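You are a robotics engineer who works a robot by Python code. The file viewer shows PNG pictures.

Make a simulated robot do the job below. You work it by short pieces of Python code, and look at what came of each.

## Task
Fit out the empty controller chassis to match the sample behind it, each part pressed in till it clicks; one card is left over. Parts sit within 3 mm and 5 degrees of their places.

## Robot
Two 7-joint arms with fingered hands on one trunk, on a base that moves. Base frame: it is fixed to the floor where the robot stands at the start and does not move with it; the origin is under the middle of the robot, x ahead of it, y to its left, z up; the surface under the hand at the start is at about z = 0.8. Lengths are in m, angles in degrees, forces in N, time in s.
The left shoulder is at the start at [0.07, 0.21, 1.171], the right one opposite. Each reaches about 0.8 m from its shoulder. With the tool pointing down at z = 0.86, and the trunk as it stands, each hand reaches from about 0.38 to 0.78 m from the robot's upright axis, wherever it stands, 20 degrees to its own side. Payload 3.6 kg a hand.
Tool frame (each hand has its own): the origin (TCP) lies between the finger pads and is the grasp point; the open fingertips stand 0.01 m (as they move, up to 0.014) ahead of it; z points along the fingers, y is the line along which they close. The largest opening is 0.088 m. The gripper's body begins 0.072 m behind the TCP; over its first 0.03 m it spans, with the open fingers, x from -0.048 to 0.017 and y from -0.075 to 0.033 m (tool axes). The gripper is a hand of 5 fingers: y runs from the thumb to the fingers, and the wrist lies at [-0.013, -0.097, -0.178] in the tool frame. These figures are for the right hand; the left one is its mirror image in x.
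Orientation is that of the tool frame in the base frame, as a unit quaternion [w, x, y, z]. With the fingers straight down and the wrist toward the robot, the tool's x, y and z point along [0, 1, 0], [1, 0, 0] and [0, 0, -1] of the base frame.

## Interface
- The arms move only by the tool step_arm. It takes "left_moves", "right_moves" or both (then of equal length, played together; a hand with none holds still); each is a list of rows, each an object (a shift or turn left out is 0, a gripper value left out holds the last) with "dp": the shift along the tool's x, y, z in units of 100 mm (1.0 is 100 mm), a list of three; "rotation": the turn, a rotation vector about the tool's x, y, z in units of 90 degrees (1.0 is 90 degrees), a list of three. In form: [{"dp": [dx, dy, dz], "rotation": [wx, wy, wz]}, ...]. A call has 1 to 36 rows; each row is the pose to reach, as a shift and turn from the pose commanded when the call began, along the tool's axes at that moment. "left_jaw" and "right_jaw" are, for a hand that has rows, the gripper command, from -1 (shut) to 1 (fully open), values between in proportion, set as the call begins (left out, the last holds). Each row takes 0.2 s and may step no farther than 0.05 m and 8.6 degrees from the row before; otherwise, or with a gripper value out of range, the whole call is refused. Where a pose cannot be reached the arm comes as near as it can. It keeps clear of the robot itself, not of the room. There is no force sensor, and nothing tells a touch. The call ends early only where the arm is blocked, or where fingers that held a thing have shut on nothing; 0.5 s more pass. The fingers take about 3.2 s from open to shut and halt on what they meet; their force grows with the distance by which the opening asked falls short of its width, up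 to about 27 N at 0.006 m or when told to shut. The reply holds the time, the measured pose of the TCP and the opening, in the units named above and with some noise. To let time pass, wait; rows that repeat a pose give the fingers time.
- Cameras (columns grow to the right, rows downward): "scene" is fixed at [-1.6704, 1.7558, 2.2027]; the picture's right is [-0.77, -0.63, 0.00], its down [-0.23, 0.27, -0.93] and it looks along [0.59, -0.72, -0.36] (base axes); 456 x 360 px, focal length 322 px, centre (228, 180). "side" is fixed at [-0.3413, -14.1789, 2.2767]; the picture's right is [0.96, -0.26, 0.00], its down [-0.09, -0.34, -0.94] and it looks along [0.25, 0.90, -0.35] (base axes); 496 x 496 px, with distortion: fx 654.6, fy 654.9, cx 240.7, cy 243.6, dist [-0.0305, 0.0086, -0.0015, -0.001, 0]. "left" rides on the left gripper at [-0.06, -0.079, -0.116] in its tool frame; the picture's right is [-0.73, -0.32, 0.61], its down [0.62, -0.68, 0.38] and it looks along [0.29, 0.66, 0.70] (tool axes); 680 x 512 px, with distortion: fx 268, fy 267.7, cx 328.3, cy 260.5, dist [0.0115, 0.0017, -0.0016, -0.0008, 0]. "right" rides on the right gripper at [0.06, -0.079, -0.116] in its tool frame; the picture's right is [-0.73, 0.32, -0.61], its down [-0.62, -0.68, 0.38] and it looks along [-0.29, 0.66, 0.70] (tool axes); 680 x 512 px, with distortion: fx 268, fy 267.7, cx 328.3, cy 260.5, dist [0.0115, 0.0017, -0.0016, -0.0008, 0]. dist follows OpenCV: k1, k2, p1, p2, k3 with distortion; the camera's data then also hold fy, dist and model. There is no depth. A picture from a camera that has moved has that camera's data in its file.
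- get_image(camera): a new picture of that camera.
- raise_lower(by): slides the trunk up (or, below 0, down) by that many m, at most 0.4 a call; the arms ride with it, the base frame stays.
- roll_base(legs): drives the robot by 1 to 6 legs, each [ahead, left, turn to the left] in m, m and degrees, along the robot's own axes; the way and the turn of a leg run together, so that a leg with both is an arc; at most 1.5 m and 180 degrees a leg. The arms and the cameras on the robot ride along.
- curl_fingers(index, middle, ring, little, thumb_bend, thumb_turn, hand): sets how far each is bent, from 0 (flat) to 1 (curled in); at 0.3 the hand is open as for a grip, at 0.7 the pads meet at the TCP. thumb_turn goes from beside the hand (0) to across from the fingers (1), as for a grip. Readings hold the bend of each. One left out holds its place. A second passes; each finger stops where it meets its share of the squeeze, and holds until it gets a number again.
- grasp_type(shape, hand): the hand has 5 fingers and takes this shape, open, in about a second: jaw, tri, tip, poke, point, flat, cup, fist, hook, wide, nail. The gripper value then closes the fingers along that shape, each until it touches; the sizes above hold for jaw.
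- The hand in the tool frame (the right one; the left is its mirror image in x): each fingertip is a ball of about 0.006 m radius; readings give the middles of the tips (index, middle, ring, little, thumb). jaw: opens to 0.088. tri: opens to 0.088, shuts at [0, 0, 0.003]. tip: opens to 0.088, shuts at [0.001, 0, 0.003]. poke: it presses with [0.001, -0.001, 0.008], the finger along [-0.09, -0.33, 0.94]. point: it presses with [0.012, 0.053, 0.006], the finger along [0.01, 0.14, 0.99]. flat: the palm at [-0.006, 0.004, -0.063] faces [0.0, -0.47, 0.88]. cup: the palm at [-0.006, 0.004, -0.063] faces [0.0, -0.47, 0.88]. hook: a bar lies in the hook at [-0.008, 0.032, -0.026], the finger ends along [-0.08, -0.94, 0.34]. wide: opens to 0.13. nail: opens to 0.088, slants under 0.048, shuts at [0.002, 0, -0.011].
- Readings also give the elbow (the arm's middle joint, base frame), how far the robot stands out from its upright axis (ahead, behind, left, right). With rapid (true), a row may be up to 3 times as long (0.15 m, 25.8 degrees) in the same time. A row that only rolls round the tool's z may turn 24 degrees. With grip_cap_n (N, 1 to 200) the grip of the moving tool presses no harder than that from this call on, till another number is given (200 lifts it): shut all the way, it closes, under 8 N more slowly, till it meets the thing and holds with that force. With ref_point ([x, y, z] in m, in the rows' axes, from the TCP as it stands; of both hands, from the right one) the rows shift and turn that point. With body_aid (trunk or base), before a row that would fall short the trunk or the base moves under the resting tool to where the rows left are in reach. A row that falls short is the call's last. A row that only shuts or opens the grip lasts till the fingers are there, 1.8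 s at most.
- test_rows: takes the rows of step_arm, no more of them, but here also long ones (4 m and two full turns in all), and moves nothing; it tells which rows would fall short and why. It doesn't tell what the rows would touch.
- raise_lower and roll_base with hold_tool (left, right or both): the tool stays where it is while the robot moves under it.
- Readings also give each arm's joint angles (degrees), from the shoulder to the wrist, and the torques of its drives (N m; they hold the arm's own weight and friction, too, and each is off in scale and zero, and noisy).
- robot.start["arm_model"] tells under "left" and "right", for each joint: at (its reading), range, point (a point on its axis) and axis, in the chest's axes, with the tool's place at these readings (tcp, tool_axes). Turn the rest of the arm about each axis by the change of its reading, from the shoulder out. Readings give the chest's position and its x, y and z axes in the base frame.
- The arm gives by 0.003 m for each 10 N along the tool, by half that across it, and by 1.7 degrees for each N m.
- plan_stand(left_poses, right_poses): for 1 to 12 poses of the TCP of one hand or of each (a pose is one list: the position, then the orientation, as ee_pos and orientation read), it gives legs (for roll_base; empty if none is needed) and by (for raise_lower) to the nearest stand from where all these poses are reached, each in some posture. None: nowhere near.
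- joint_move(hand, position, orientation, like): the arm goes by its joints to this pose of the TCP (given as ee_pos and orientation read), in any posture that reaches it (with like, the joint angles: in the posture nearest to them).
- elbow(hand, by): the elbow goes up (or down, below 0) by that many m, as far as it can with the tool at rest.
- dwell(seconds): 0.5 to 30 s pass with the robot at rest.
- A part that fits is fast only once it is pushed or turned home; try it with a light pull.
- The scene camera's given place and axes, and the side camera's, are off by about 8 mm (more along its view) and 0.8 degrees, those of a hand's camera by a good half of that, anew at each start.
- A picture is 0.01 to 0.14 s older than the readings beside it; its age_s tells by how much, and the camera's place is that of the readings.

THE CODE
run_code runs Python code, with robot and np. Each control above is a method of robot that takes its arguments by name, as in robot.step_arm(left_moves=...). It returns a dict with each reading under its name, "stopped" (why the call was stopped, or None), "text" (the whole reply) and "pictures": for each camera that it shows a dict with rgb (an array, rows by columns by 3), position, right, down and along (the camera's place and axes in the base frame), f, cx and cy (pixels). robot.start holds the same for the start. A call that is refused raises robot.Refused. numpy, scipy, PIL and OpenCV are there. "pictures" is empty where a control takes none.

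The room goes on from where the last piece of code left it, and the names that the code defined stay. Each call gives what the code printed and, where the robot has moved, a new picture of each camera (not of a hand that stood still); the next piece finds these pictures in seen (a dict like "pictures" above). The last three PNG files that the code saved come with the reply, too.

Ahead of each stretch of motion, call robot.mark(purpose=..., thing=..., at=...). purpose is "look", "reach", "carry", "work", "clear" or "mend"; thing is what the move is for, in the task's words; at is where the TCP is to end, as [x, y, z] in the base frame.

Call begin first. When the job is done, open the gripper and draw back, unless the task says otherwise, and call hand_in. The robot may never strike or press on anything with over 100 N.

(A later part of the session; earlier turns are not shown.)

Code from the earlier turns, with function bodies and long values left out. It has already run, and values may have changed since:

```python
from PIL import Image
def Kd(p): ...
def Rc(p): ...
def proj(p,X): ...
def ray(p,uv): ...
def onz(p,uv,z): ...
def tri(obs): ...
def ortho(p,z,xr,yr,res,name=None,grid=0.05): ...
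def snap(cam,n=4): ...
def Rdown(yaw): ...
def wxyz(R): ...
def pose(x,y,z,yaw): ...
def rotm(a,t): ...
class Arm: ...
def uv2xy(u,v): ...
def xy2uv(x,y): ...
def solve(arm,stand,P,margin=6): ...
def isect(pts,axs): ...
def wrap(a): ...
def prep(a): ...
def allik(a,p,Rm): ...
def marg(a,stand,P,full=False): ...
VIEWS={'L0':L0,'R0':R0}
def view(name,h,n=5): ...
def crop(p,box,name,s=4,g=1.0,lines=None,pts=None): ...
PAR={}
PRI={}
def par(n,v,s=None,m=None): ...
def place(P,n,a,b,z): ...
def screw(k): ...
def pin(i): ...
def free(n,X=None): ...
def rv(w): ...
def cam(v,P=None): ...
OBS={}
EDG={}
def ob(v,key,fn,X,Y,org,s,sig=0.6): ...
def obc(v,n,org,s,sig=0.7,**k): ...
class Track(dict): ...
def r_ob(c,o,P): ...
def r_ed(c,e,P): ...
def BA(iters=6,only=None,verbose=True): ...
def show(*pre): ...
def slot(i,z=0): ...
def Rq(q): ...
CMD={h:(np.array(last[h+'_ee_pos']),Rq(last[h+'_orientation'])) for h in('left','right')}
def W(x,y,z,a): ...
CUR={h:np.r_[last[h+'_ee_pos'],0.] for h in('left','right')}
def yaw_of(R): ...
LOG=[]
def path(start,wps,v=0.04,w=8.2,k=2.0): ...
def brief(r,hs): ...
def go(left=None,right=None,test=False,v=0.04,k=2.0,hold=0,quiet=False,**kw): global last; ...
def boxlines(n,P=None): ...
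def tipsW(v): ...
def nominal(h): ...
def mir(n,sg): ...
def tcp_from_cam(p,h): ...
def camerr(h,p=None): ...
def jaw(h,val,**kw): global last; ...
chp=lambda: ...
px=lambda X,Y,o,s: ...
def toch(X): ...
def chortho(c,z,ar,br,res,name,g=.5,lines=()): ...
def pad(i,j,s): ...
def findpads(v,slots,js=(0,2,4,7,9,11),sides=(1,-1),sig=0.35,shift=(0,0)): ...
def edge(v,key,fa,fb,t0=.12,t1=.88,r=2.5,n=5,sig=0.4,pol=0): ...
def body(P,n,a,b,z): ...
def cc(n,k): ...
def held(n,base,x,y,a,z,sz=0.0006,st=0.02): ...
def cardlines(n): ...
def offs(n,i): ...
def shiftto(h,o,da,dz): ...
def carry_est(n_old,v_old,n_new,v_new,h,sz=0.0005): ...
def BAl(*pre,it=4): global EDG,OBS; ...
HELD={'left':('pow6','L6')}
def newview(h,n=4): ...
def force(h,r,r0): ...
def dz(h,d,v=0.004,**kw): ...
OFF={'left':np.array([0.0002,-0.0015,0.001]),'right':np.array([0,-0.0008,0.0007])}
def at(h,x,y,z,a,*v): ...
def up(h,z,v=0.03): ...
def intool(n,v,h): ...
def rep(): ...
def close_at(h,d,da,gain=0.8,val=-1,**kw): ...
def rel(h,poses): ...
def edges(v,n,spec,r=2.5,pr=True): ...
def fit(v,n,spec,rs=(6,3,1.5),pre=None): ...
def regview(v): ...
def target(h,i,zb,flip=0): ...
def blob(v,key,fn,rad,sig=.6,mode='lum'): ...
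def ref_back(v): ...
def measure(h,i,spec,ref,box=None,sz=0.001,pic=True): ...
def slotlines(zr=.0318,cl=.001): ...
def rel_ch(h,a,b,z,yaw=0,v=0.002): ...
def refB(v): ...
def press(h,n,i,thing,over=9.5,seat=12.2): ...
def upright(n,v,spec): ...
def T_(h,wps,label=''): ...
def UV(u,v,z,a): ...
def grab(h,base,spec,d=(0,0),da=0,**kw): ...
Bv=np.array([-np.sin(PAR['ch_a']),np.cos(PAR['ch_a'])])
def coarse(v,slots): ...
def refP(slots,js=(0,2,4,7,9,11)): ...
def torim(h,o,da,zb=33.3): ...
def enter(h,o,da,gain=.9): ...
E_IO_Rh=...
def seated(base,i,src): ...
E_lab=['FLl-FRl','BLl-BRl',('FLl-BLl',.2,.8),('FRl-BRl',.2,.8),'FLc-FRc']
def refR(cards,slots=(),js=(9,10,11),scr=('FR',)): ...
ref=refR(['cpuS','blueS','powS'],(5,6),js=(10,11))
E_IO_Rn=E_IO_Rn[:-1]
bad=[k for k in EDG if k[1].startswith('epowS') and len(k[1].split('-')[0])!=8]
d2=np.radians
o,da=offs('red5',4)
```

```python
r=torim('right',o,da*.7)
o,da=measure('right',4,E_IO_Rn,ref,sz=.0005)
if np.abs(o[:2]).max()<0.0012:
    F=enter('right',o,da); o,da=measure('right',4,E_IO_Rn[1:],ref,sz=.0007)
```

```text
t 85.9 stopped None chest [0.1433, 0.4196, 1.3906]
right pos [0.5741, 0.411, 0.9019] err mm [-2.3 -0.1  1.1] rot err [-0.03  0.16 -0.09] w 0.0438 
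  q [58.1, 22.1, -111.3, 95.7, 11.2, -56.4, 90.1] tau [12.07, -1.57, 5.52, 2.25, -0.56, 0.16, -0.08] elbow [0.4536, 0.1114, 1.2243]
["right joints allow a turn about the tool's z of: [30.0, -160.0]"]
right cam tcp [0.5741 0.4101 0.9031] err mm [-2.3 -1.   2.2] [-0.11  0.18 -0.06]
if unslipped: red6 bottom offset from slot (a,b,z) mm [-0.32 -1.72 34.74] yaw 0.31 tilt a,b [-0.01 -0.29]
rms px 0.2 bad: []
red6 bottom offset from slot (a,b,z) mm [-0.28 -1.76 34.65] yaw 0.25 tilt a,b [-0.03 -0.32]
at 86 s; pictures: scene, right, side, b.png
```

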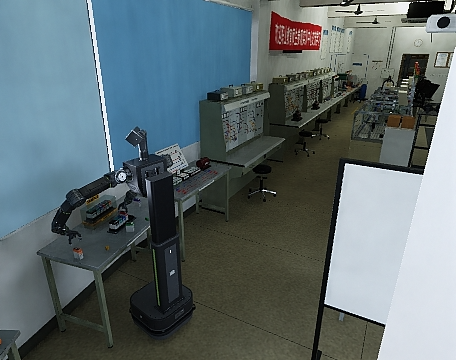

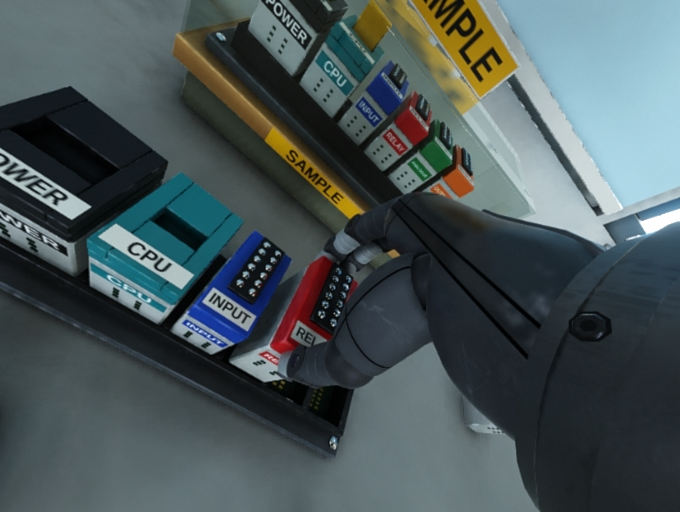

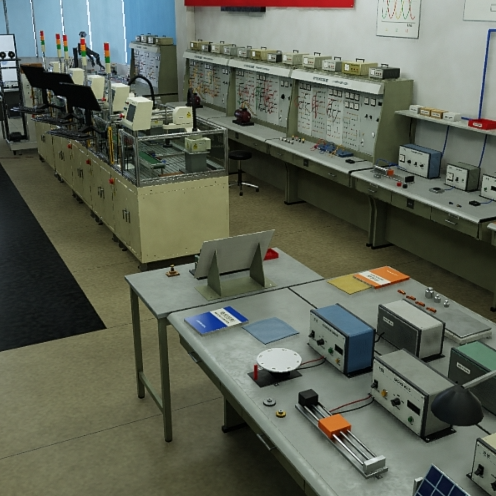

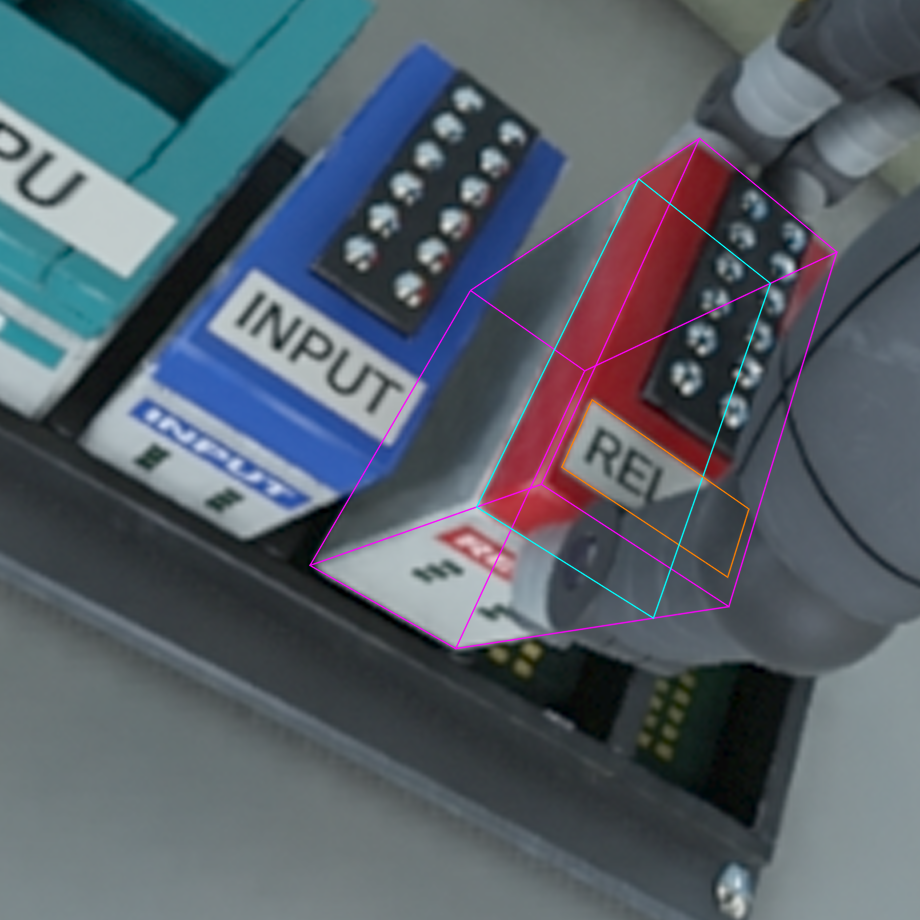

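```python
F=enter('right',o,da,gain=.78); o,da=measure('right',4,E_IO_Rn[1:],ref,sz=.0007)
```

```text
t 87.4 stopped None chest [0.1434, 0.4196, 1.3906]
right pos [0.5744, 0.4135, 0.8944] err mm [-1.8  1.  -0.1] rot err [-0.12  0.23  0.11] w 0.0433 
  q [57.2, 21.5, -111.3, 94.2, 10.7, -55.8, 90.2] tau [12.33, -1.78, 5.85, 2.13, -0.52, 0.16, -0.15] elbow [0.4518, 0.1156, 1.2208]
["right joints allow a turn about the tool's z of: [120.0, -150.0]"]
force on hand N [-0.2 -0.1 -0.2]
right cam tcp [0.5742 0.4123 0.8964] err mm [-2.  -0.2  2. ] [0.01 0.29 0.14]
if unslipped: red7 bottom offset from slot (a,b,z) mm [-2.00e-02 -1.00e-01  2.78e+01] yaw 0.25 tilt a,b [ 0.04 -0.38]
rms px 0.22 bad: []
red7 bottom offset from slot (a,b,z) mm [-0.24  0.26 27.34] yaw 0.95 tilt a,b [ 0.25 -0.44]
at 87 s; pictures: scene, right, side, b.png
```

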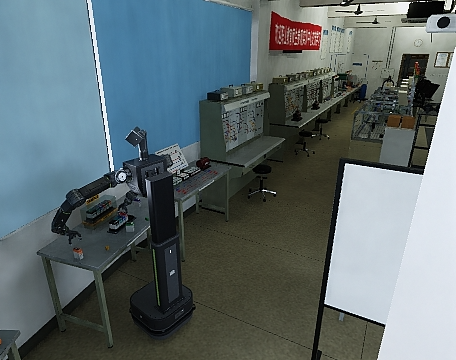

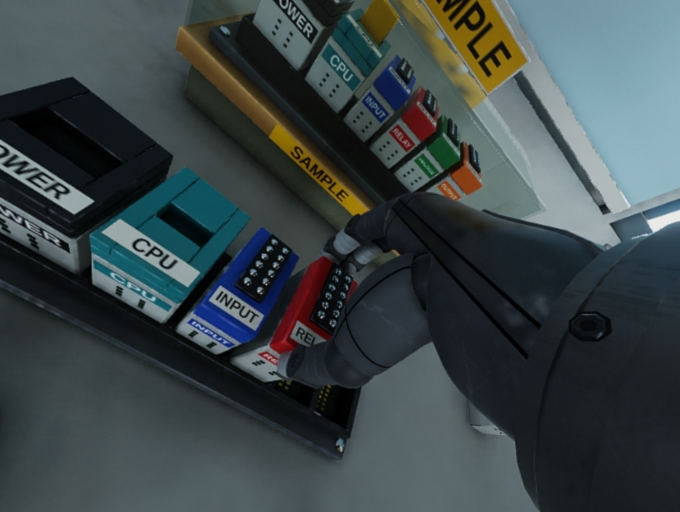

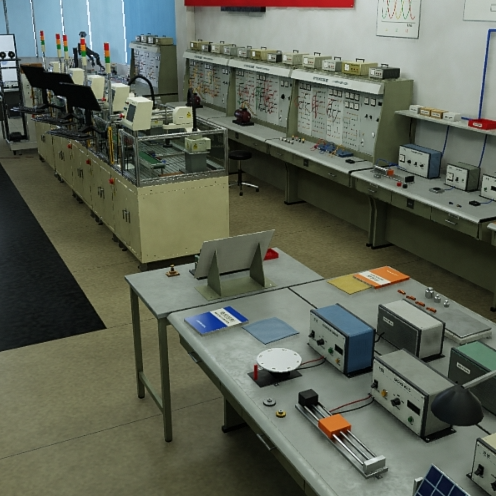

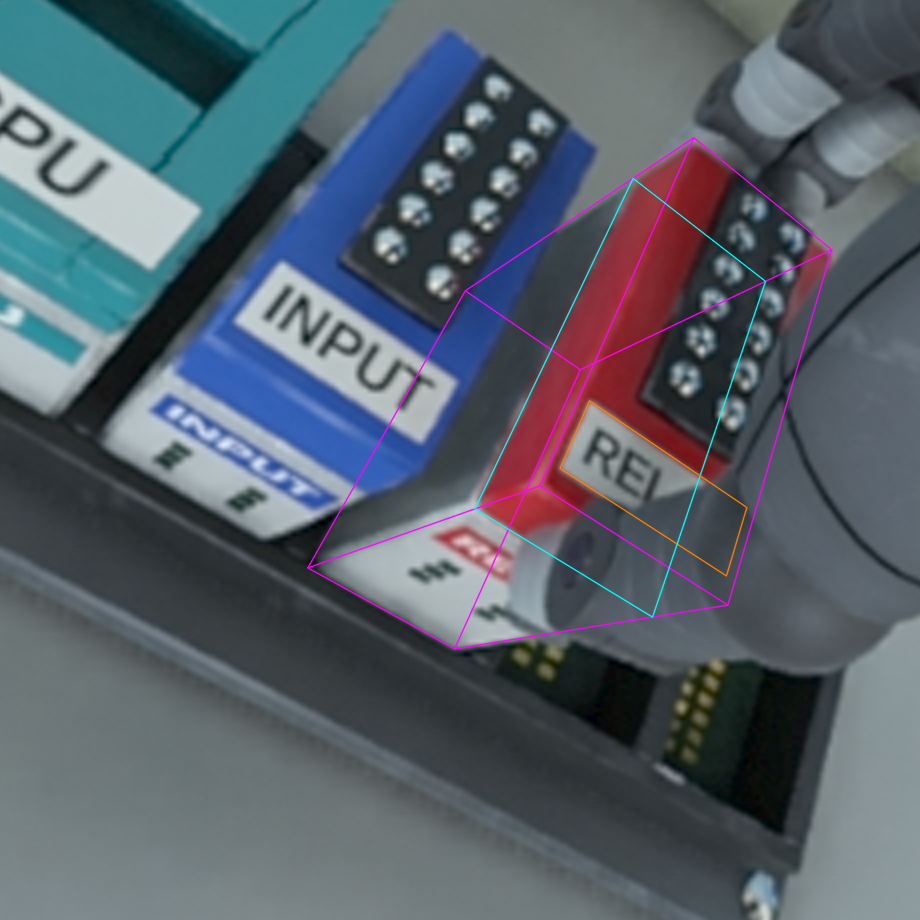

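```python
E_IO_Rin=[('FLc-FRc',.08,.25),('BLl-BRl',.1,.5),('FLl-FRl',.1,.35),('FLl-BLl',.2,.8),('FLc-FLb',.05,.45),('FLc-BLc',.05,.6)]
def press_pull(h,i,thing,spec,ref):
    e0=np.mean([l[0][h+'_ee_pos'][2]-l[1][h][0][2] for l in LOG[-3:]])
    r=press(h,HELD[h][0],i,thing)
    measure(h,i,spec,ref,sz=.003,pic=False); upright(*HELD[h],spec); o,da=offs(HELD[h][0],i)
    if o[2]<0.0137 and not r['stopped']:
        r=dz(h,r[h+'_ee_pos'][2]-CMD[h][0][2]-e0+0.0052,v=0.004)
        measure(h,i,spec,ref,sz=.003,pic=False); upright(*HELD[h],spec); o,da=offs(HELD[h][0],i)
    crop(cam(HELD[h][1]),(270,220,500,450) if h=='left' else (150,220,380,450),'b.png',4,.6,cardlines(HELD[h][0]))
press_pull('right',4,'RELAY card',E_IO_Rin,ref)
```

```text
t 89.1 stopped None chest [0.1413, 0.4183, 1.3905]
right pos [0.5747, 0.4124, 0.879] err mm [-1.4 -0.2  9.2] rot err [0.   0.   0.11] w 0.0433 
  q [55.7, 19.7, -112.1, 89.7, 9.2, -53.1, 91.3] tau [5.7, -1.46, -0.16, 0.09, 0.67, 0.57, -0.14] elbow [0.4509, 0.1241, 1.2128]
["right joints allow a turn about the tool's z of: [40.0, -140.0]"]
force on hand N [-1.1 -3.7 21.7]
right cam tcp [0.5735 0.4129 0.8799] err mm [-2.5  0.3 10.1] [0.03 0.09 0.11]
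if unslipped: red8 bottom offset from slot (a,b,z) mm [ 0.69  0.97 10.92] yaw 0.97 tilt a,b [ 0.01 -0.38]
rms px 0.39 bad: [(('R8', 'q5_10_-1'), [-1.4, -0.1]), (('R8', 'q6_10_1'), [0.5, 2.1]), (('R8', 'q6_11_1'), [1.5, -0.2]), (('R8', 'ered8FLc-BLc'), [1.3, -1.3, -0.5, 0.0])]
red8 bottom offset from slot (a,b,z) mm [ 0.59  5.66 11.65] yaw 2.94 tilt a,b [-0.34 -3.32]
rms px 0.58 bad: [(('R8', 'q5_10_-1'), [-1.5, -0.2]), (('R8', 'q6_10_1'), [0.4, 2.0]), (('R8', 'q6_11_1'), [1.4, -0.2]), (('R8', 'ered8FLl-BLl'), [1.1, 1.2, 1.3, 1.4, 1.3]), (('R8', 'ered8FLc-BLc'), [1.2, -2.9, -1.7, -1.6])]
rms px 0.34 bad: [(('R8', 'q5_10_-1'), [-1.4, -0.1]), (('R8', 'q6_10_1'), [0.5, 2.1]), (('R8', 'q6_11_1'), [1.5, -0.2])]
red8 bottom offset from slot (a,b,z) mm [-1.56 -0.48 14.15] yaw -4.66 tilt a,b [-0.09 -0.15]
at 89 s; pictures: scene, right, side, b.png
```

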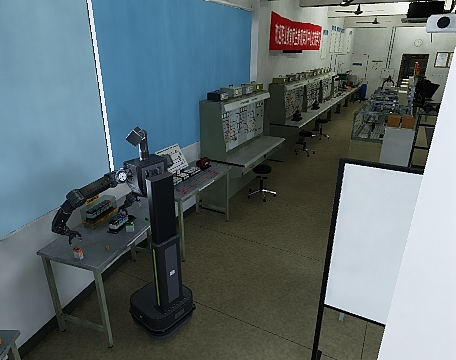

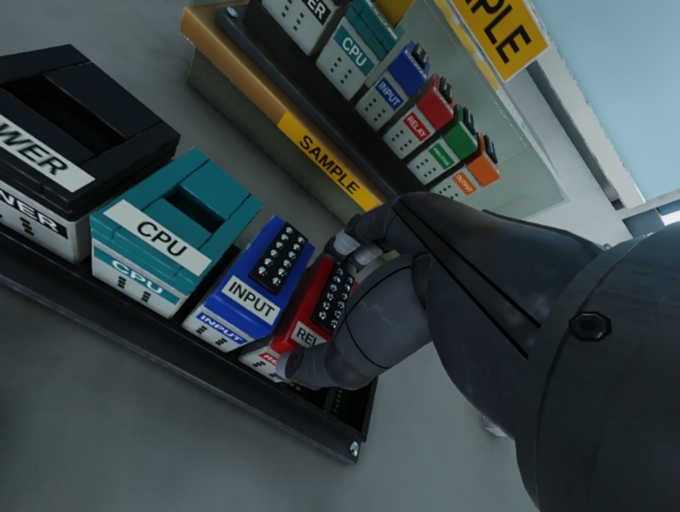

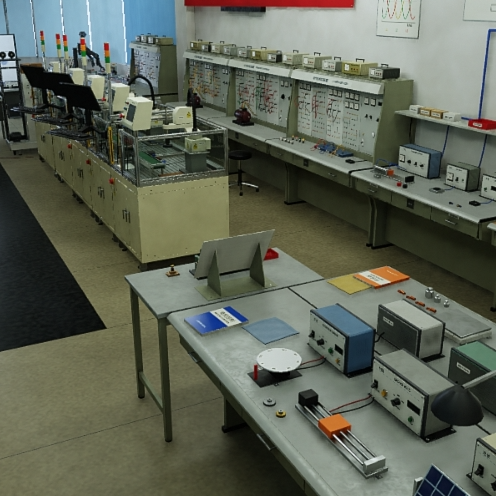

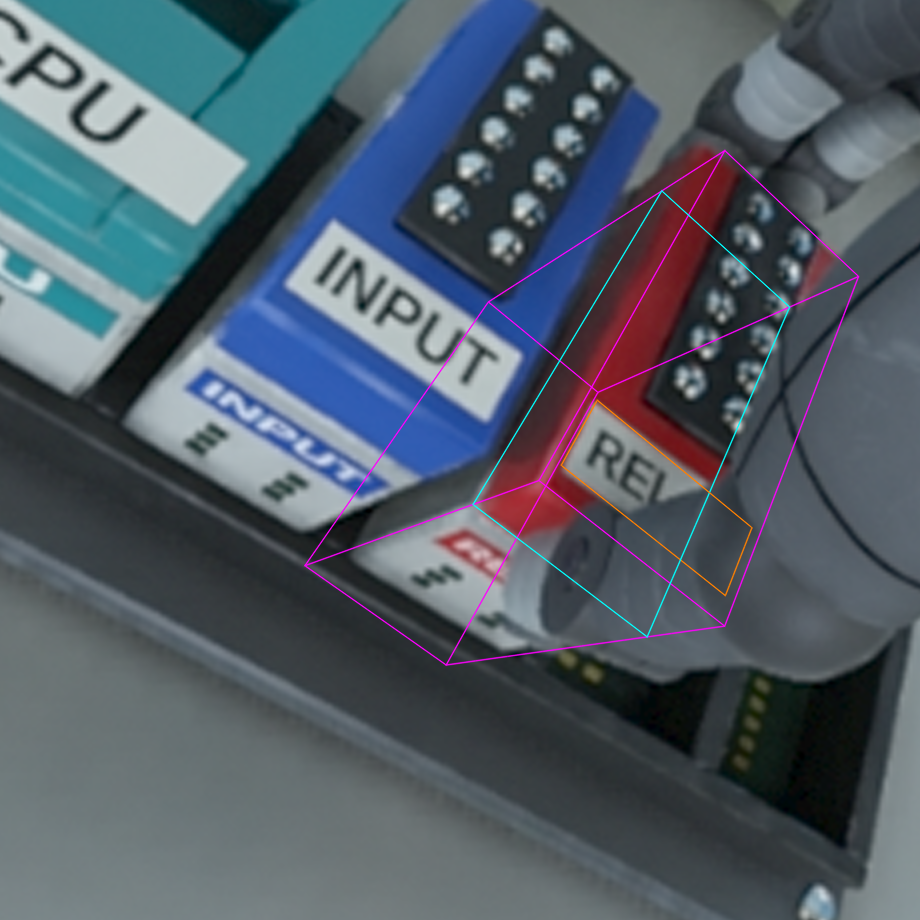

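```python
def tobody(n,X): d=np.atleast_2d(X)-body(PAR,n,0,0,0); a=PAR[n+'_a']; return np.c_[d[:,0]*np.cos(a)+d[:,1]*np.sin(a),-d[:,0]*np.sin(a)+d[:,1]*np.cos(a),d[:,2]]
Kp=tobody('blueS',onz(cam('R8'),[px(*q,(150,220),4) for q in[(557,41),(604,80),(450,205),(506,245)]],PAR['zt']+.0123+PAR['H']+.003)); print(Kp*1000)
par('ka0',Kp[:2,0].mean(),.002);par('ka1',Kp[2:,0].mean(),.002);par('kb',(Kp[0,1]-Kp[1,1])/2,.001);par('kz',.003,.002)
def tscrew(n,j,s): return lambda P: body(P,n,P['ka0']+(P['ka1']-P['ka0'])*j/5,s*P['kb'],P['H']+P['kz'])
def findscrews(v,n,sides=(1,-1),js=range(6)):
    return [blob(v,f'k{n}{j}{s}',tscrew(n,j,s),.0016,.6) for j in js for s in sides]
for v_ in('R5','R7','R8'): findscrews(v_,'blueS')
findscrews('L28','blueS'); findscrews('L23','blue23'); findscrews('R2','red'); findscrews('R7','red7',(1,))
for k in list(OBS):
    if k[0]=='R8' and k[1][0]=='q': del OBS[k]
BA(3,only=lambda n:n in('ka0','ka1','kb','kz')); show('k')
def upright(n,v,spec,i=None,sides=None):
    for k in list(EDG):
        if k[0]==v and k[1].startswith('e'+n): del EDG[k]
    PRI[n+'_ta']=(0,.003);PRI[n+'_tb']=(0,.003)
    if i:
        X=slot(i); PRI[n+'_x']=(X[0],.001);PRI[n+'_y']=(X[1],.001);PRI[n+'_a']=(PAR['ch_a'],.015)
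        for k in('_x','_y','_a','_ta','_tb'): PAR[n+k]=PRI[n+k][0]
        PAR[n+'_z']=np.clip(PRI[n+'_z'][0],.0125,.014)
    fit(v,n,spec,rs=(3,1.5,1.5),pre=(lambda:findscrews(v,n,sides)) if sides else None)
E_IO_Rin=E_IO_Rin[:4]
upright('red8','R8',E_IO_Rin,4,(1,)); o,da=offs('red8',4)
ref=refR(['cpuS','blueS','powS'])
if o[2]<0.0137:
    r=dz('right',0.0135,v=0.004)
    measure('right',4,E_IO_Rin,ref,sz=.003,pic=False); upright(*HELD['right'],E_IO_Rin,4,(1,)); o,da=offs(HELD['right'][0],4)
crop(cam(HELD['right'][1]),(150,220,380,450),'b.png',4,.6,cardlines(HELD['right'][0]))
```

```text
[[22.74755911  4.234325   77.7913024 ]
 [22.78856874 -3.9613822  77.7913024 ]
 [-7.76586734  3.96665326 77.7913024 ]
 [-7.56114852 -4.05318636 77.7913024 ]]
rms px 0.26 bad: [(('L0', 'powFLb'), [1.4, -0.3]), (('L0', 'blueFRt'), [0.2, 1.4]), (('L0', 'blueBRb'), [1.8, -0.4]), (('L0', 'orangeFRt'), [-1.0, 1.6]), (('R8', 'kblueS41'), [1.4, 0.9]), (('R8', 'kblueS4-1'), [1.3, 0.7]), (('R7', 'kred711'), [-1.3, -0.5]), (('R2', 'eredBRt-FRt'), [0.3, -0.1, -0.2, -0.3, 1.4])]
ka0=21.9±0.1  ka1=-8.2±0.1  kb=4.0±0.0  kz=4.0±0.1
rms px 0.38 bad: []
rms px 0.38 bad: []
rms px 0.38 bad: []
red8 bottom offset from slot (a,b,z) mm [-0.5  0.  12.9] yaw -0.62 tilt a,b [-0.06  0.  ]
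t 90.3 stopped None chest [0.1447, 0.4193, 1.391]
right pos [0.5746, 0.4132, 0.8806] err mm [-1.5  0.6 -2.7] rot err [-0.21  0.29  0.26] w 0.0431 
  q [56.0, 20.3, -111.9, 91.1, 9.6, -54.0, 90.9] tau [16.3, -2.37, 9.25, 3.6, -1.42, 0.18, 0.04] elbow [0.4502, 0.1222, 1.2148]
["right joints allow a turn about the tool's z of: [120.0, -150.0]"]
  tips [[0.0069, 0.0303, 0.002], [-0.0073, 0.0314, 0.0028], [0.0004, -0.0337, 0.0033]]
force on hand N [ -0.5   0.3 -11.8]
right cam tcp [0.5746 0.4127 0.8819] err mm [-1.5  0.1 -1.4] [-0.2   0.34  0.2 ]
if unslipped: red9 bottom offset from slot (a,b,z) mm [-0.58 -0.38 14.92] yaw -0.54 tilt a,b [0.23 0.03]
rms px 0.18 bad: []
red9 bottom offset from slot (a,b,z) mm [-0.53  0.22 12.2 ] yaw 0.21 tilt a,b [ 0.38 -0.  ]
rms px 0.31 bad: [(('R9', 'ered9FLl-FRl'), [0.3, 0.3, -0.6, -1.7, -2.1])]
rms px 0.19 bad: [(('R9', 'ered9FLl-FRl'), [0.2, 0.1, -0.0, -1.3])]
rms px 0.19 bad: []
red9 bottom offset from slot (a,b,z) mm [-0.38  0.1  12.78] yaw -0.58 tilt a,b [-0.    0.01]
at 90 s; pictures: scene, side, b.png
```

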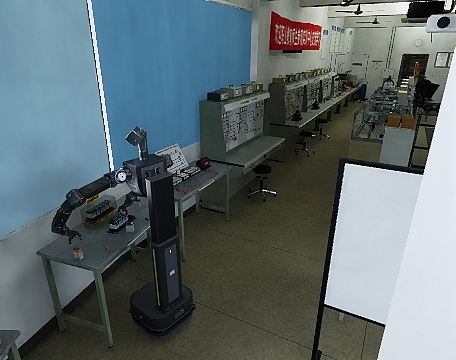

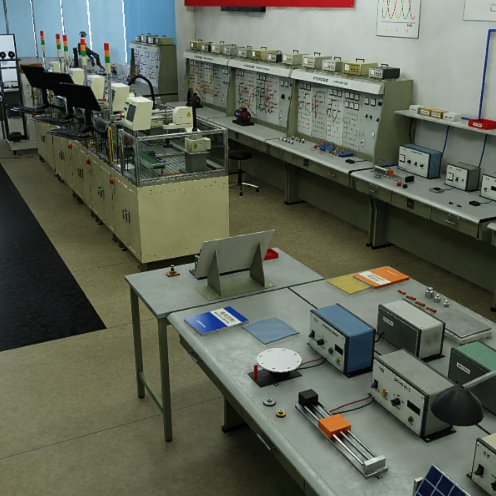

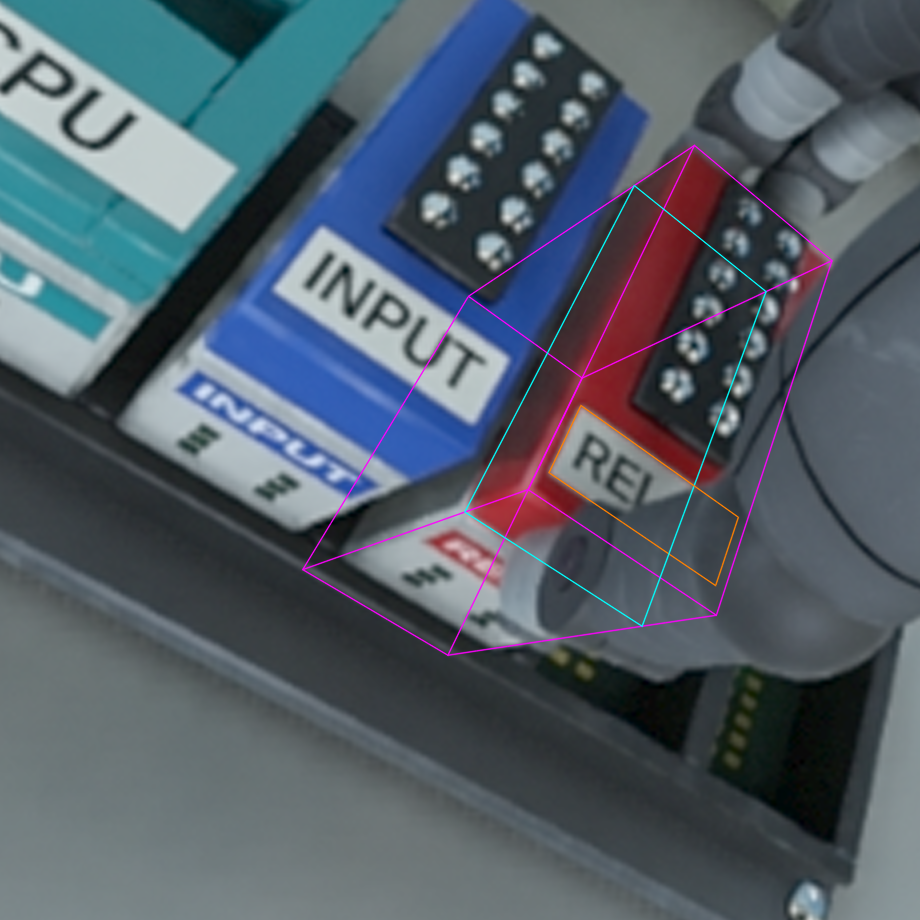

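```python
seated('red',4,'red9')
E_O=['FLb-BLb','FLc-BLc','FRt-BRt','FLl-FRl','BLl-BRl',('FLl-BLl',.2,.8),('FRl-BRl',.2,.8),'FLb-FRb']
fit('L29','orange',E_O,rs=(3,1.5,1.5)); show('orange')
print('sample plug screws rel card',tobody('smp',[free(f'mp{i}')(PAR) for i in range(3)])*1000-[0,0,PAR['H']*1000])
a1=crop(cam('L0'),(475,210,525,260),None,14,.7); a2=crop(cam('L29'),(265,62,315,112),None,14,.7)
a3=crop(cam('L29'),(383,142,433,192),None,14,.7); a4=crop(cam('L0'),(265,460,315,510),None,14,.7)
Image.fromarray(np.vstack([np.hstack([a1,a2]),np.hstack([a3,a4])])).save('a.png')
ztop=PAR['H']+.0124
Image.fromarray(np.vstack([chortho(cam(v),ztop,(-.032,.032),(.02,.13),.0001,None,.5) for v in('R8','L20')])).save('b.png')
```

```text
rms px 0.31 bad: [(('L29', 'eorangeFRt-BRt'), [-1.5, -0.5, -0.3, -0.1, -0.1])]
rms px 0.19 bad: []
rms px 0.19 bad: []
orange_x=399.3±1.0  orange_y=915.3±1.0  orange_a=13.08±0.27°
sample plug screws rel card [[  0.19269049  10.17534199  18.29129607]
 [ -0.29181049   0.0705807   18.89229679]
 [ -0.35072408 -10.04639079  19.15154935]]
at 90 s; pictures: a.png, b.png
```

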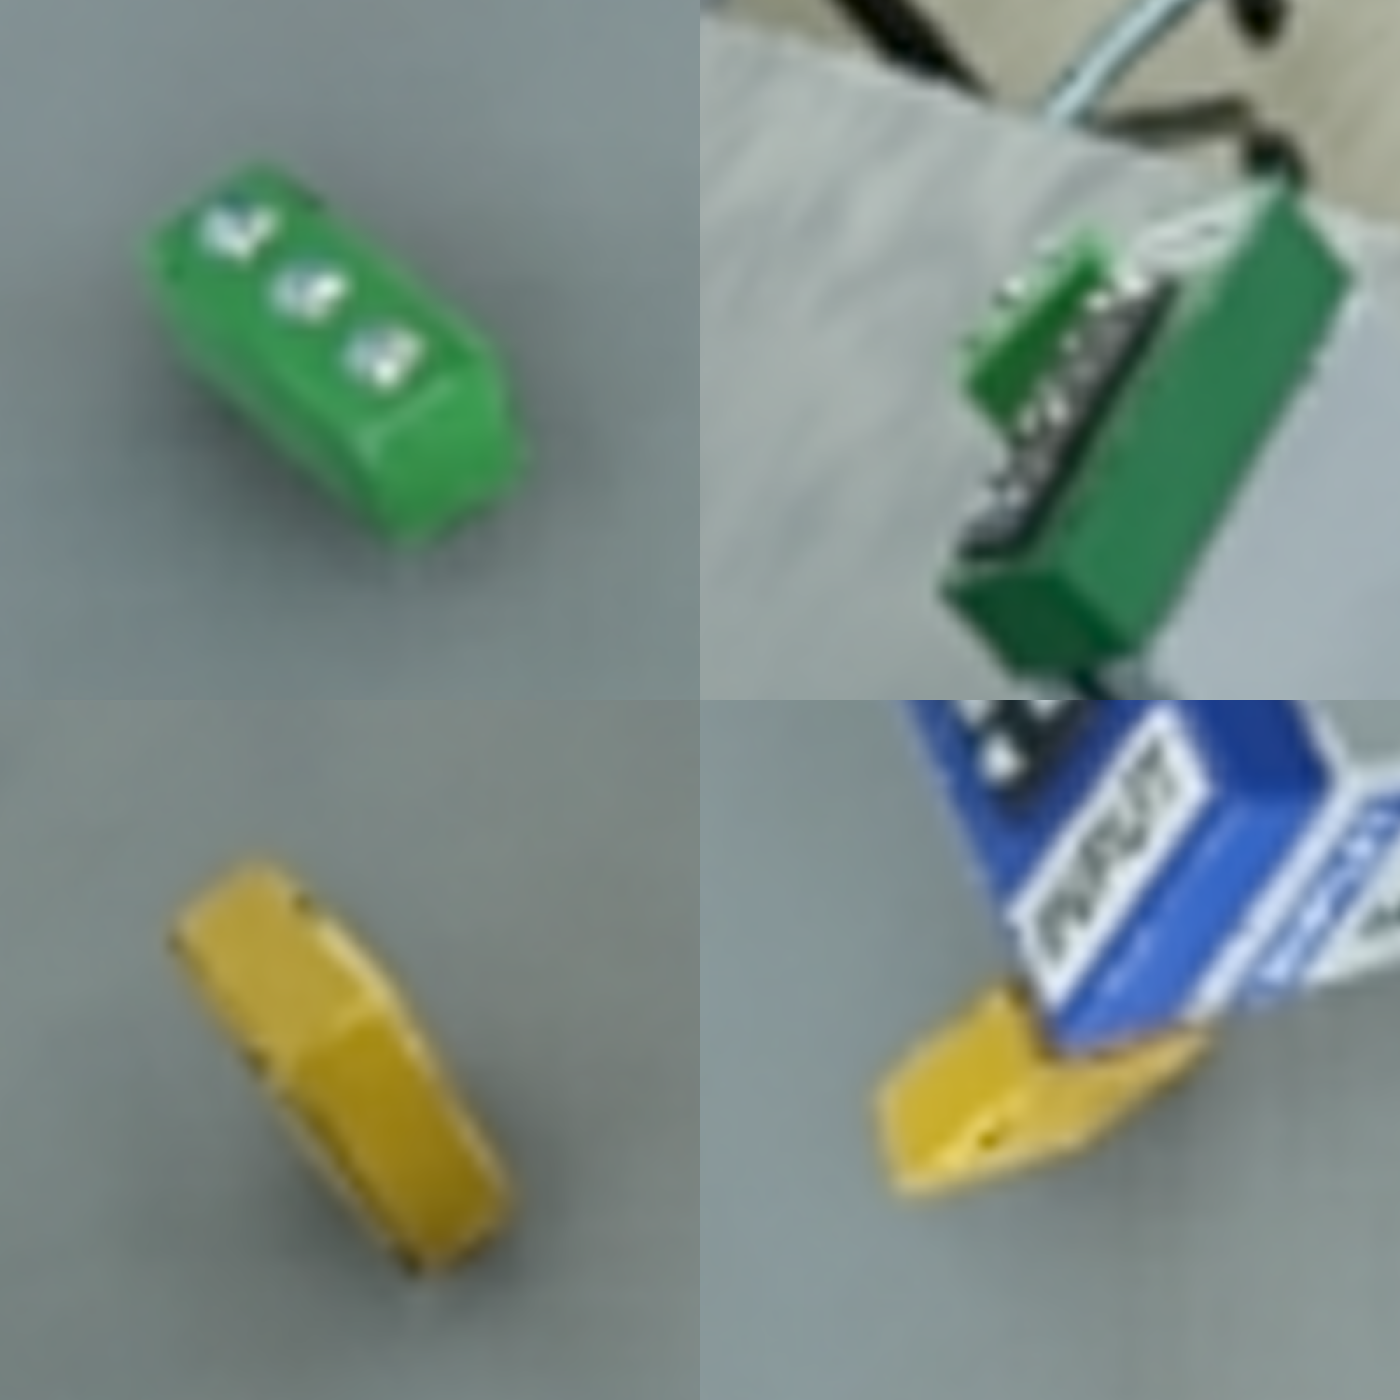

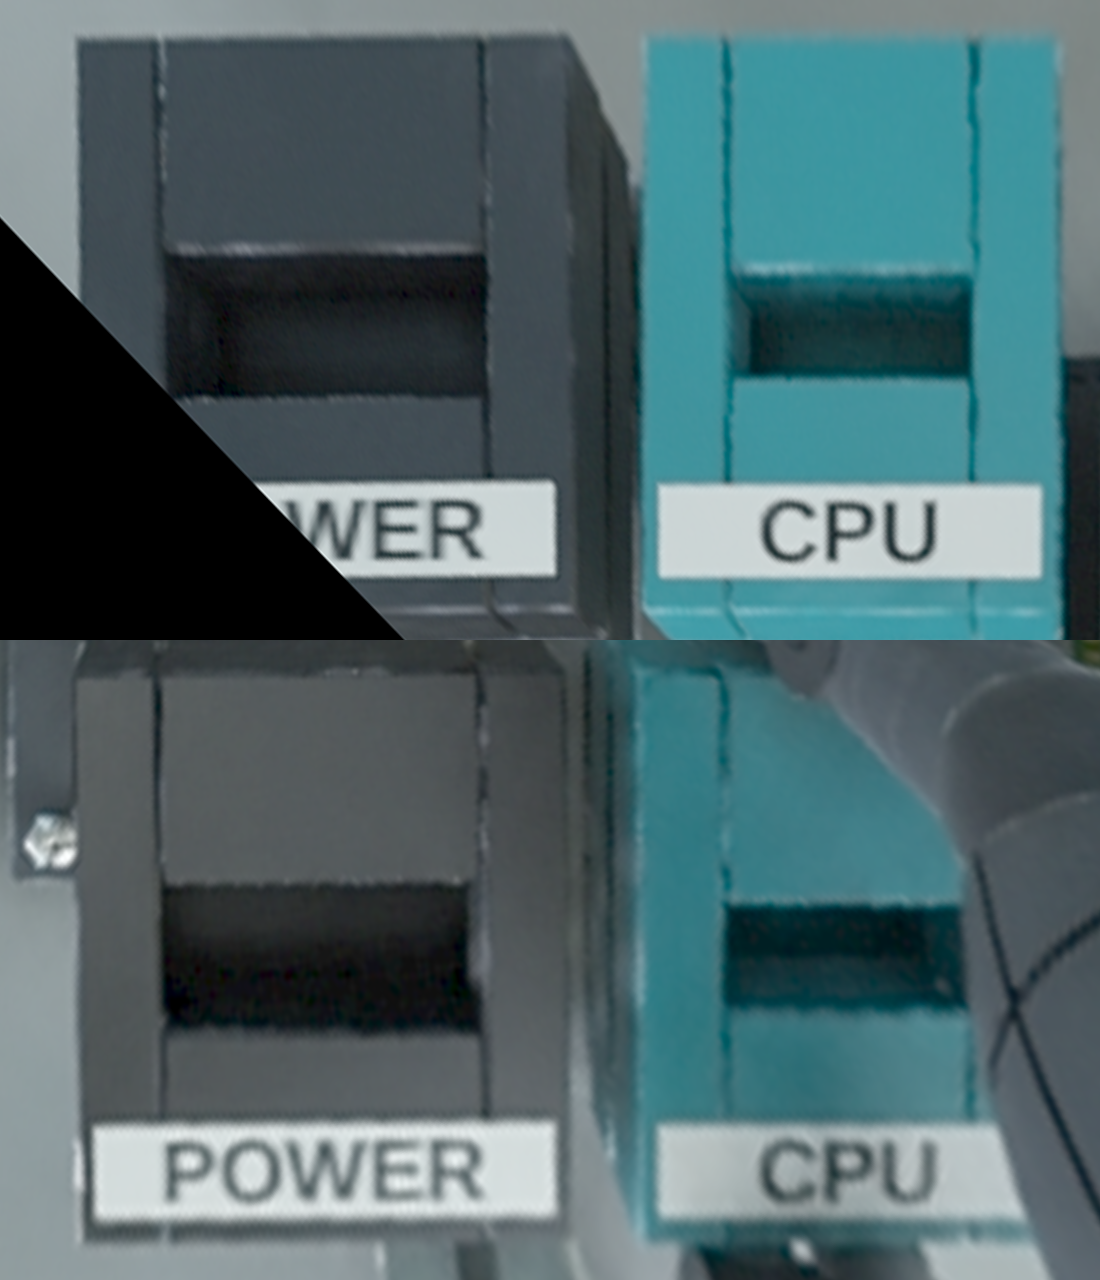

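```python
Sp=onz(cam('L0'),[px(*q,(475,210),14) for q in[(235,228),(308,291),(383,356)]],PAR['zt']+.0285); print(Sp,np.linalg.norm(Sp[0]-Sp[2]))
pa_=np.degrees(np.arctan2(*(Sp[0]-Sp[2])[[1,0]]))+90; print('plug grip yaw',pa_)
ox,oy,oa=PAR['orange_x'],PAR['orange_y'],np.degrees(PAR['orange_a'])
d,da=intool('orange','L29','left'); d_=d.copy()
q=CUR['left'].copy(); q[:2]+=d[:2]; q[3]=oa-90
wl=[(*q[:2],.905,q[3],.006),(*q[:2],.865,q[3],.008)]
wr=[up('right',.925),(.53,.32,.94,50),at('right',Sp[1,0],Sp[1,1]-.03,.90,pa_)]
go(left=wl,right=wr,test=True)
robot.mark(purpose='clear',thing='RELAY card',at=[0.575,0.411,0.925])
r=jaw('right',0.7)
robot.mark(purpose='reach',thing='OUTPUT card (left hand), green plug (right hand)',at=[ox,oy,0.866])
r=go(left=wl,right=wr)
v=newview('left'); vr=newview('right')
crop(cam(v),(270,220,500,450),'a.png',4,.7,cardlines('orange'))
crop(cam(vr),(170,240,330,400),'b.png',6,.7,None,Sp)
```

```text
[[0.47865695 0.2555413  0.83005265]
 [0.46853927 0.25582001 0.83005265]
 [0.45849247 0.25611823 0.83005265]] 0.02017272991554296
plug grip yaw 88.36112821930674
orange top centre in tool mm [-4.8  1.8 54.2] yaw -89.03
12 every row is in reach
left fingertips at the last pose, as now bent (base frame): [[0.397, 0.877, 0.864], [0.41, 0.881, 0.864], [0.414, 0.924, 0.913], [0.424, 0.928, 0.919], [0.387, 0.949, 0.864]]
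right fingertips at the last pose, as now bent (base frame): [[0.462, 0.257, 0.896], [0.477, 0.256, 0.896], [0.489, 0.221, 0.954], [0.499, 0.22, 0.958], [0.468, 0.192, 0.896]]
t 92.0 stopped None chest [0.1433, 0.4188, 1.3907]
right pos [0.575, 0.4124, 0.8839] err mm [-1.1 -0.2  0.6] rot err [-0.03  0.16  0.11] w 0.0752 
  q [56.2, 20.5, -111.8, 91.5, 9.6, -54.2, 90.9] tau [11.79, -1.17, 5.03, 2.21, -0.39, 0.1, -0.12] elbow [0.4502, 0.1226, 1.2155]
["right joints allow a turn about the tool's z of: [120.0, -150.0]"]
  tips [[0.0068, 0.0445, 0.0029], [-0.0077, 0.0436, 0.0039], [-0.0214, -0.0064, -0.0486], [-0.031, -0.0075, -0.0531], [0.0, -0.0435, 0.0023]] [0.35, 0.35, 0.96, 0.97, 0.37, 0.98]
t 94.9 stopped None chest [0.1434, 0.4176, 1.3917]
left pos [0.3966, 0.9144, 0.8667] err mm [ 0.7 -0.9  1.7] rot err [-0.11 -0.01  0.13] w 0.0588 
  q [-9.2, 69.2, -35.2, 61.2, 135.2, -58.3, -130.1] tau [3.43, 12.71, 3.23, -0.51, 0.22, -0.26, 0.04] elbow [0.2208, 0.9065, 1.2622]
right pos [0.4681, 0.2257, 0.8983] err mm [-1.4  0.4 -0.2] rot err [ 0.34 -0.    0.03] w 0.0747 
  q [80.6, 46.7, -146.2, 102.5, -0.7, 7.5, 48.1] tau [11.18, -0.3, 3.17, 1.11, 0.01, 0.48, -0.09] elbow [0.4236, -0.0087, 1.3314]
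["left joints allow a turn about the tool's z of: [90.0, -110.0]", "right joints allow a turn about the tool's z of: [110.0, 0.0]"]
left cam tcp [0.3961 0.9133 0.8661] err mm [ 0.2 -2.   1.1] [-0.12  0.23 -0.06]
right cam tcp [0.4676 0.2257 0.8998] err mm [-1.9  0.4  1.3] [ 0.34  0.12 -0.11]
at 95 s; pictures: scene, right, left, side, a.png, b.png
```

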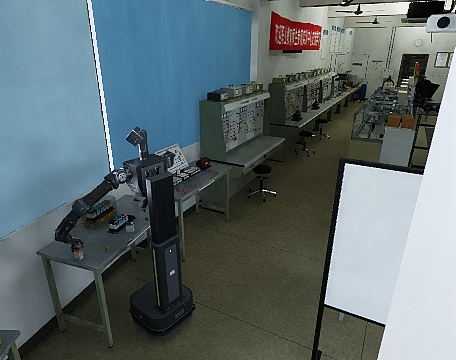

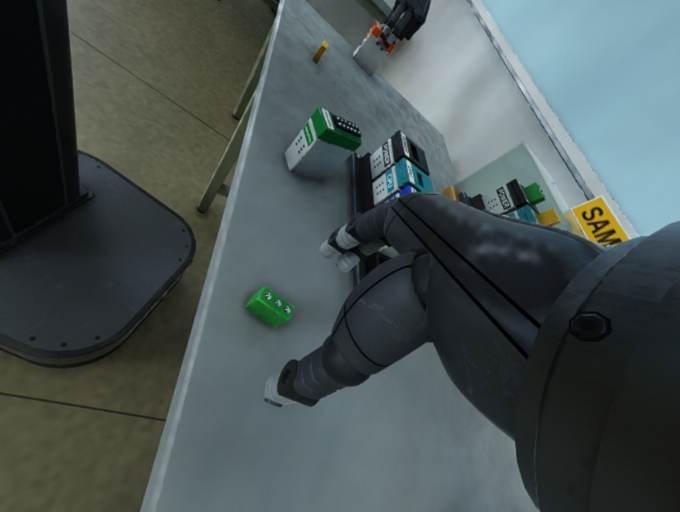

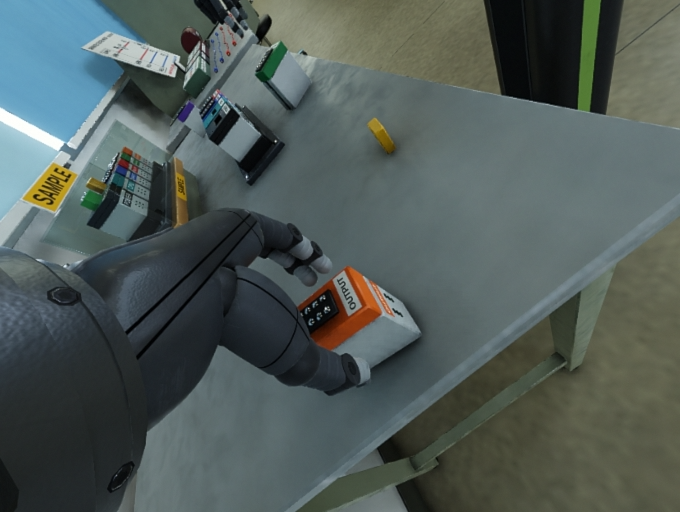

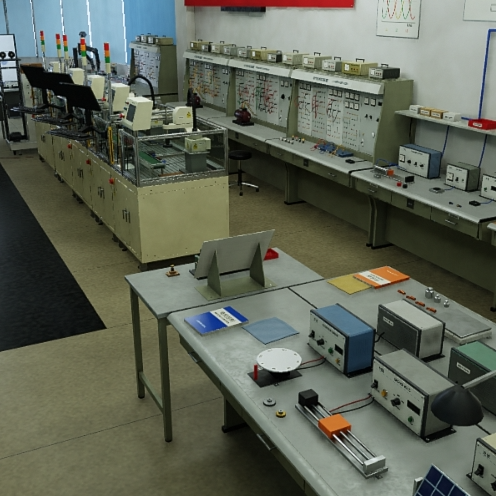

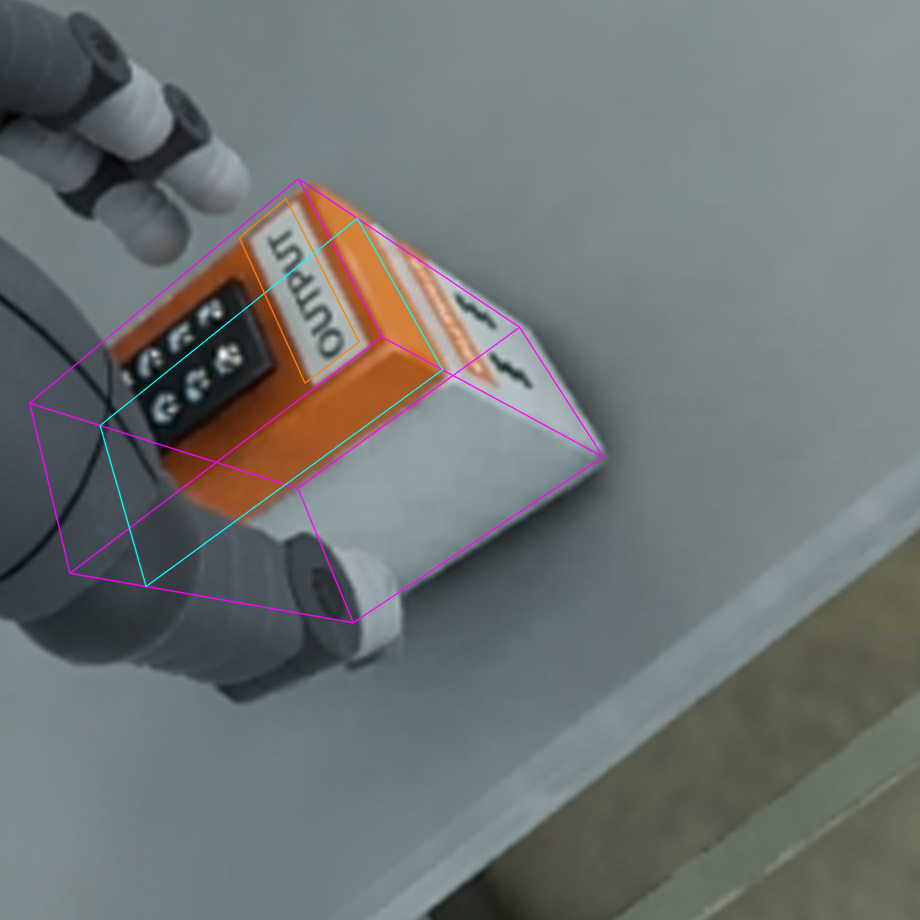

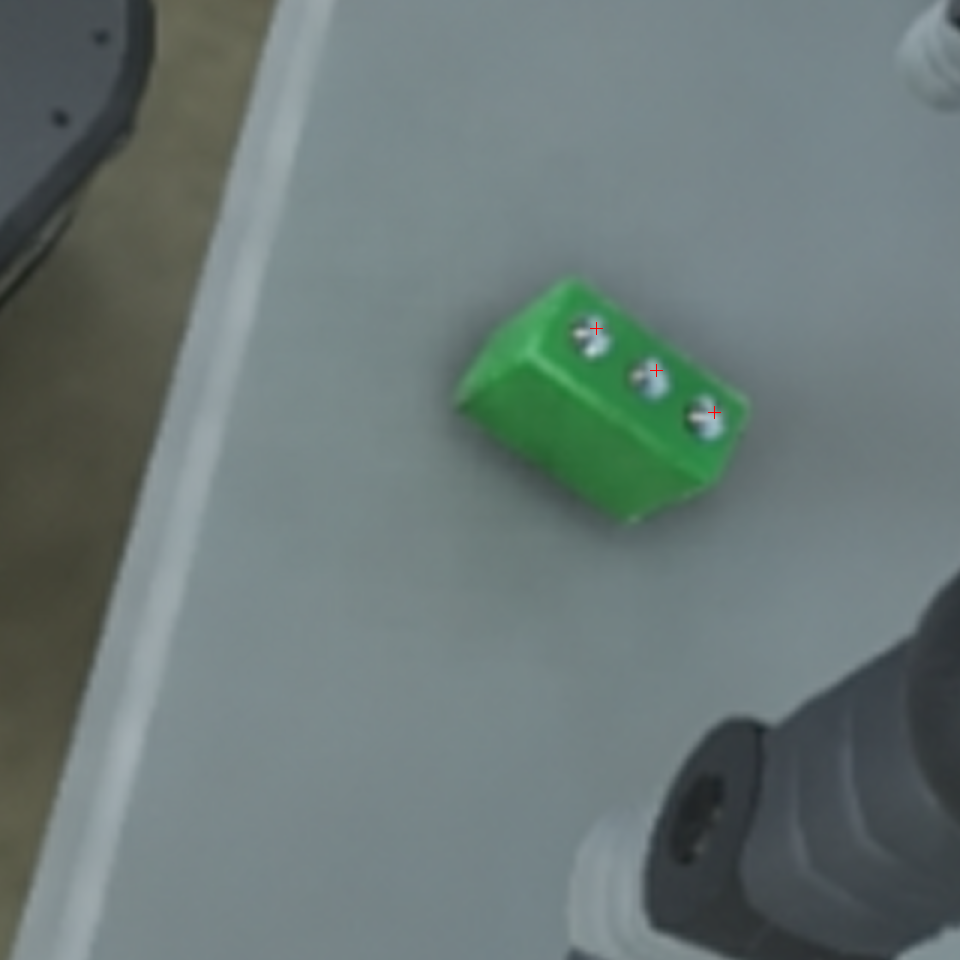

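```python
def intool(n,v,h,H=None):
    x,R=tcp_from_cam(VIEWS[v],h); x=x+np.array([PAR[f'{v}_t{i}'] for i in range(3)]); top=body(PAR,n,0,0,H or PAR['H']); d=top-x; da=(np.degrees(PAR[n+'_a'])-yaw_of(R)+45)%90-45
    print(n,'top centre in tool mm',(R.inv().apply(d)*1000).round(1),'yaw',round(da,2)); return d,da
E_Oh=[('FLb-BLb',.08,.65),('FLc-BLc',.05,.3),'FLl-FRl','BLl-BRl',('FLl-BLl',.2,.8),('FRl-BRl',.2,.8),'FLb-FRb','FLc-FRc',('FRc-FRb',.3,.88)]
fit('L30','orange',E_Oh[:-1],rs=(4,2,1.5)); d,da=intool('orange','L30','left')
def close_at(h,d,da,gain=0.8,val=-1,pre=None,**kw):
    q=CUR[h].copy(); q[:2]+=gain*np.array(d[:2]); q[3]+=da
    if np.linalg.norm(d[:2])>0.0018 or abs(da)>1.5: go(**{h:[q]},k=0.5,quiet=True,**({h+'_jaw':pre} if pre is not None else {}))
    return jaw(h,val,**kw)
r=grab('left','orange',E_Oh[:-1],d,da,pre=0.1)
crop(cam(HELD['left'][1]),(270,220,500,450),'a.png',4,.7,cardlines(HELD['left'][0]))
OFF['left']=np.array([-.0005,-.002,.001])
T=target('left',6,.044); print(T)
wl=[(*CUR['left'][:2],.895,CUR['left'][3],.03),(.45,.72,.97,-74),(*(T[:2]+.01*Bv),.972,T[3]),(*T[:2],.94,T[3],.025),(*T,.015)]
go(left=wl,test=True)
```

```text
rms px 0.83 bad: [(('L30', 'eorangeFLc-BLc'), [-0.1, -1.5, -0.4, -0.1, -0.0]), (('L30', 'eorangeFLl-BLl'), [0.1, 5.0, 0.1, 0.1, 0.1])]
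rms px 0.26 bad: [(('L30', 'eorangeFLc-BLc'), [0.1, -1.5, -0.4, -0.1, 0.0])]
rms px 0.25 bad: [(('L30', 'eorangeFLc-BLc'), [0.1, -1.4, -0.4, -0.0, 0.1])]
orange top centre in tool mm [ 2.7 -2.  -9.8] yaw -0.71
t 97.6 stopped None chest [0.1435, 0.4178, 1.3917]
left pos [0.3978, 0.9151, 0.8661] err mm [ 0.1 -2.3  1.1] rot err [ 0.    0.   -0.19] w 0.0217 
  q [-8.1, 68.6, -35.5, 60.1, 134.2, -59.2, -130.6] tau [3.37, 13.69, 3.27, -0.01, 0.34, -0.39, 0.05] elbow [0.221, 0.908, 1.2629]
["left joints allow a turn about the tool's z of: [90.0, -110.0]"]
  tips [[-0.0051, 0.0177, 0.0033], [0.0087, 0.0169, 0.0026], [0.0205, -0.0056, -0.0508], [0.0304, -0.0063, -0.0559], [-0.0001, -0.019, 0.0015]] [0.6, 0.61, 0.99, 1.0, 0.57, 1.0]
left cam tcp [0.3987 0.9161 0.8668] err mm [ 1.  -1.2  1.8] [-0.01 -0.02 -0.1 ]
rms px 1.07 bad: [(('L31', 'eorange31FLl-BLl'), [-0.3, -0.3, 4.7, 4.7, -0.3])]
rms px 0.08 bad: []
rms px 0.09 bad: []
orange31 top centre in tool mm [ 1.1 -1.5 -9.8] yaw 3.28
[  0.59974319   0.34207884   0.90963865 -73.3216428 ]
22 every row is in reach
left fingertips at the last pose, as now bent (base frame): [[0.599, 0.323, 0.907], [0.612, 0.327, 0.907], [0.617, 0.352, 0.961], [0.626, 0.355, 0.966], [0.593, 0.359, 0.908]]
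at 98 s; pictures: scene, left, side, a.png
```

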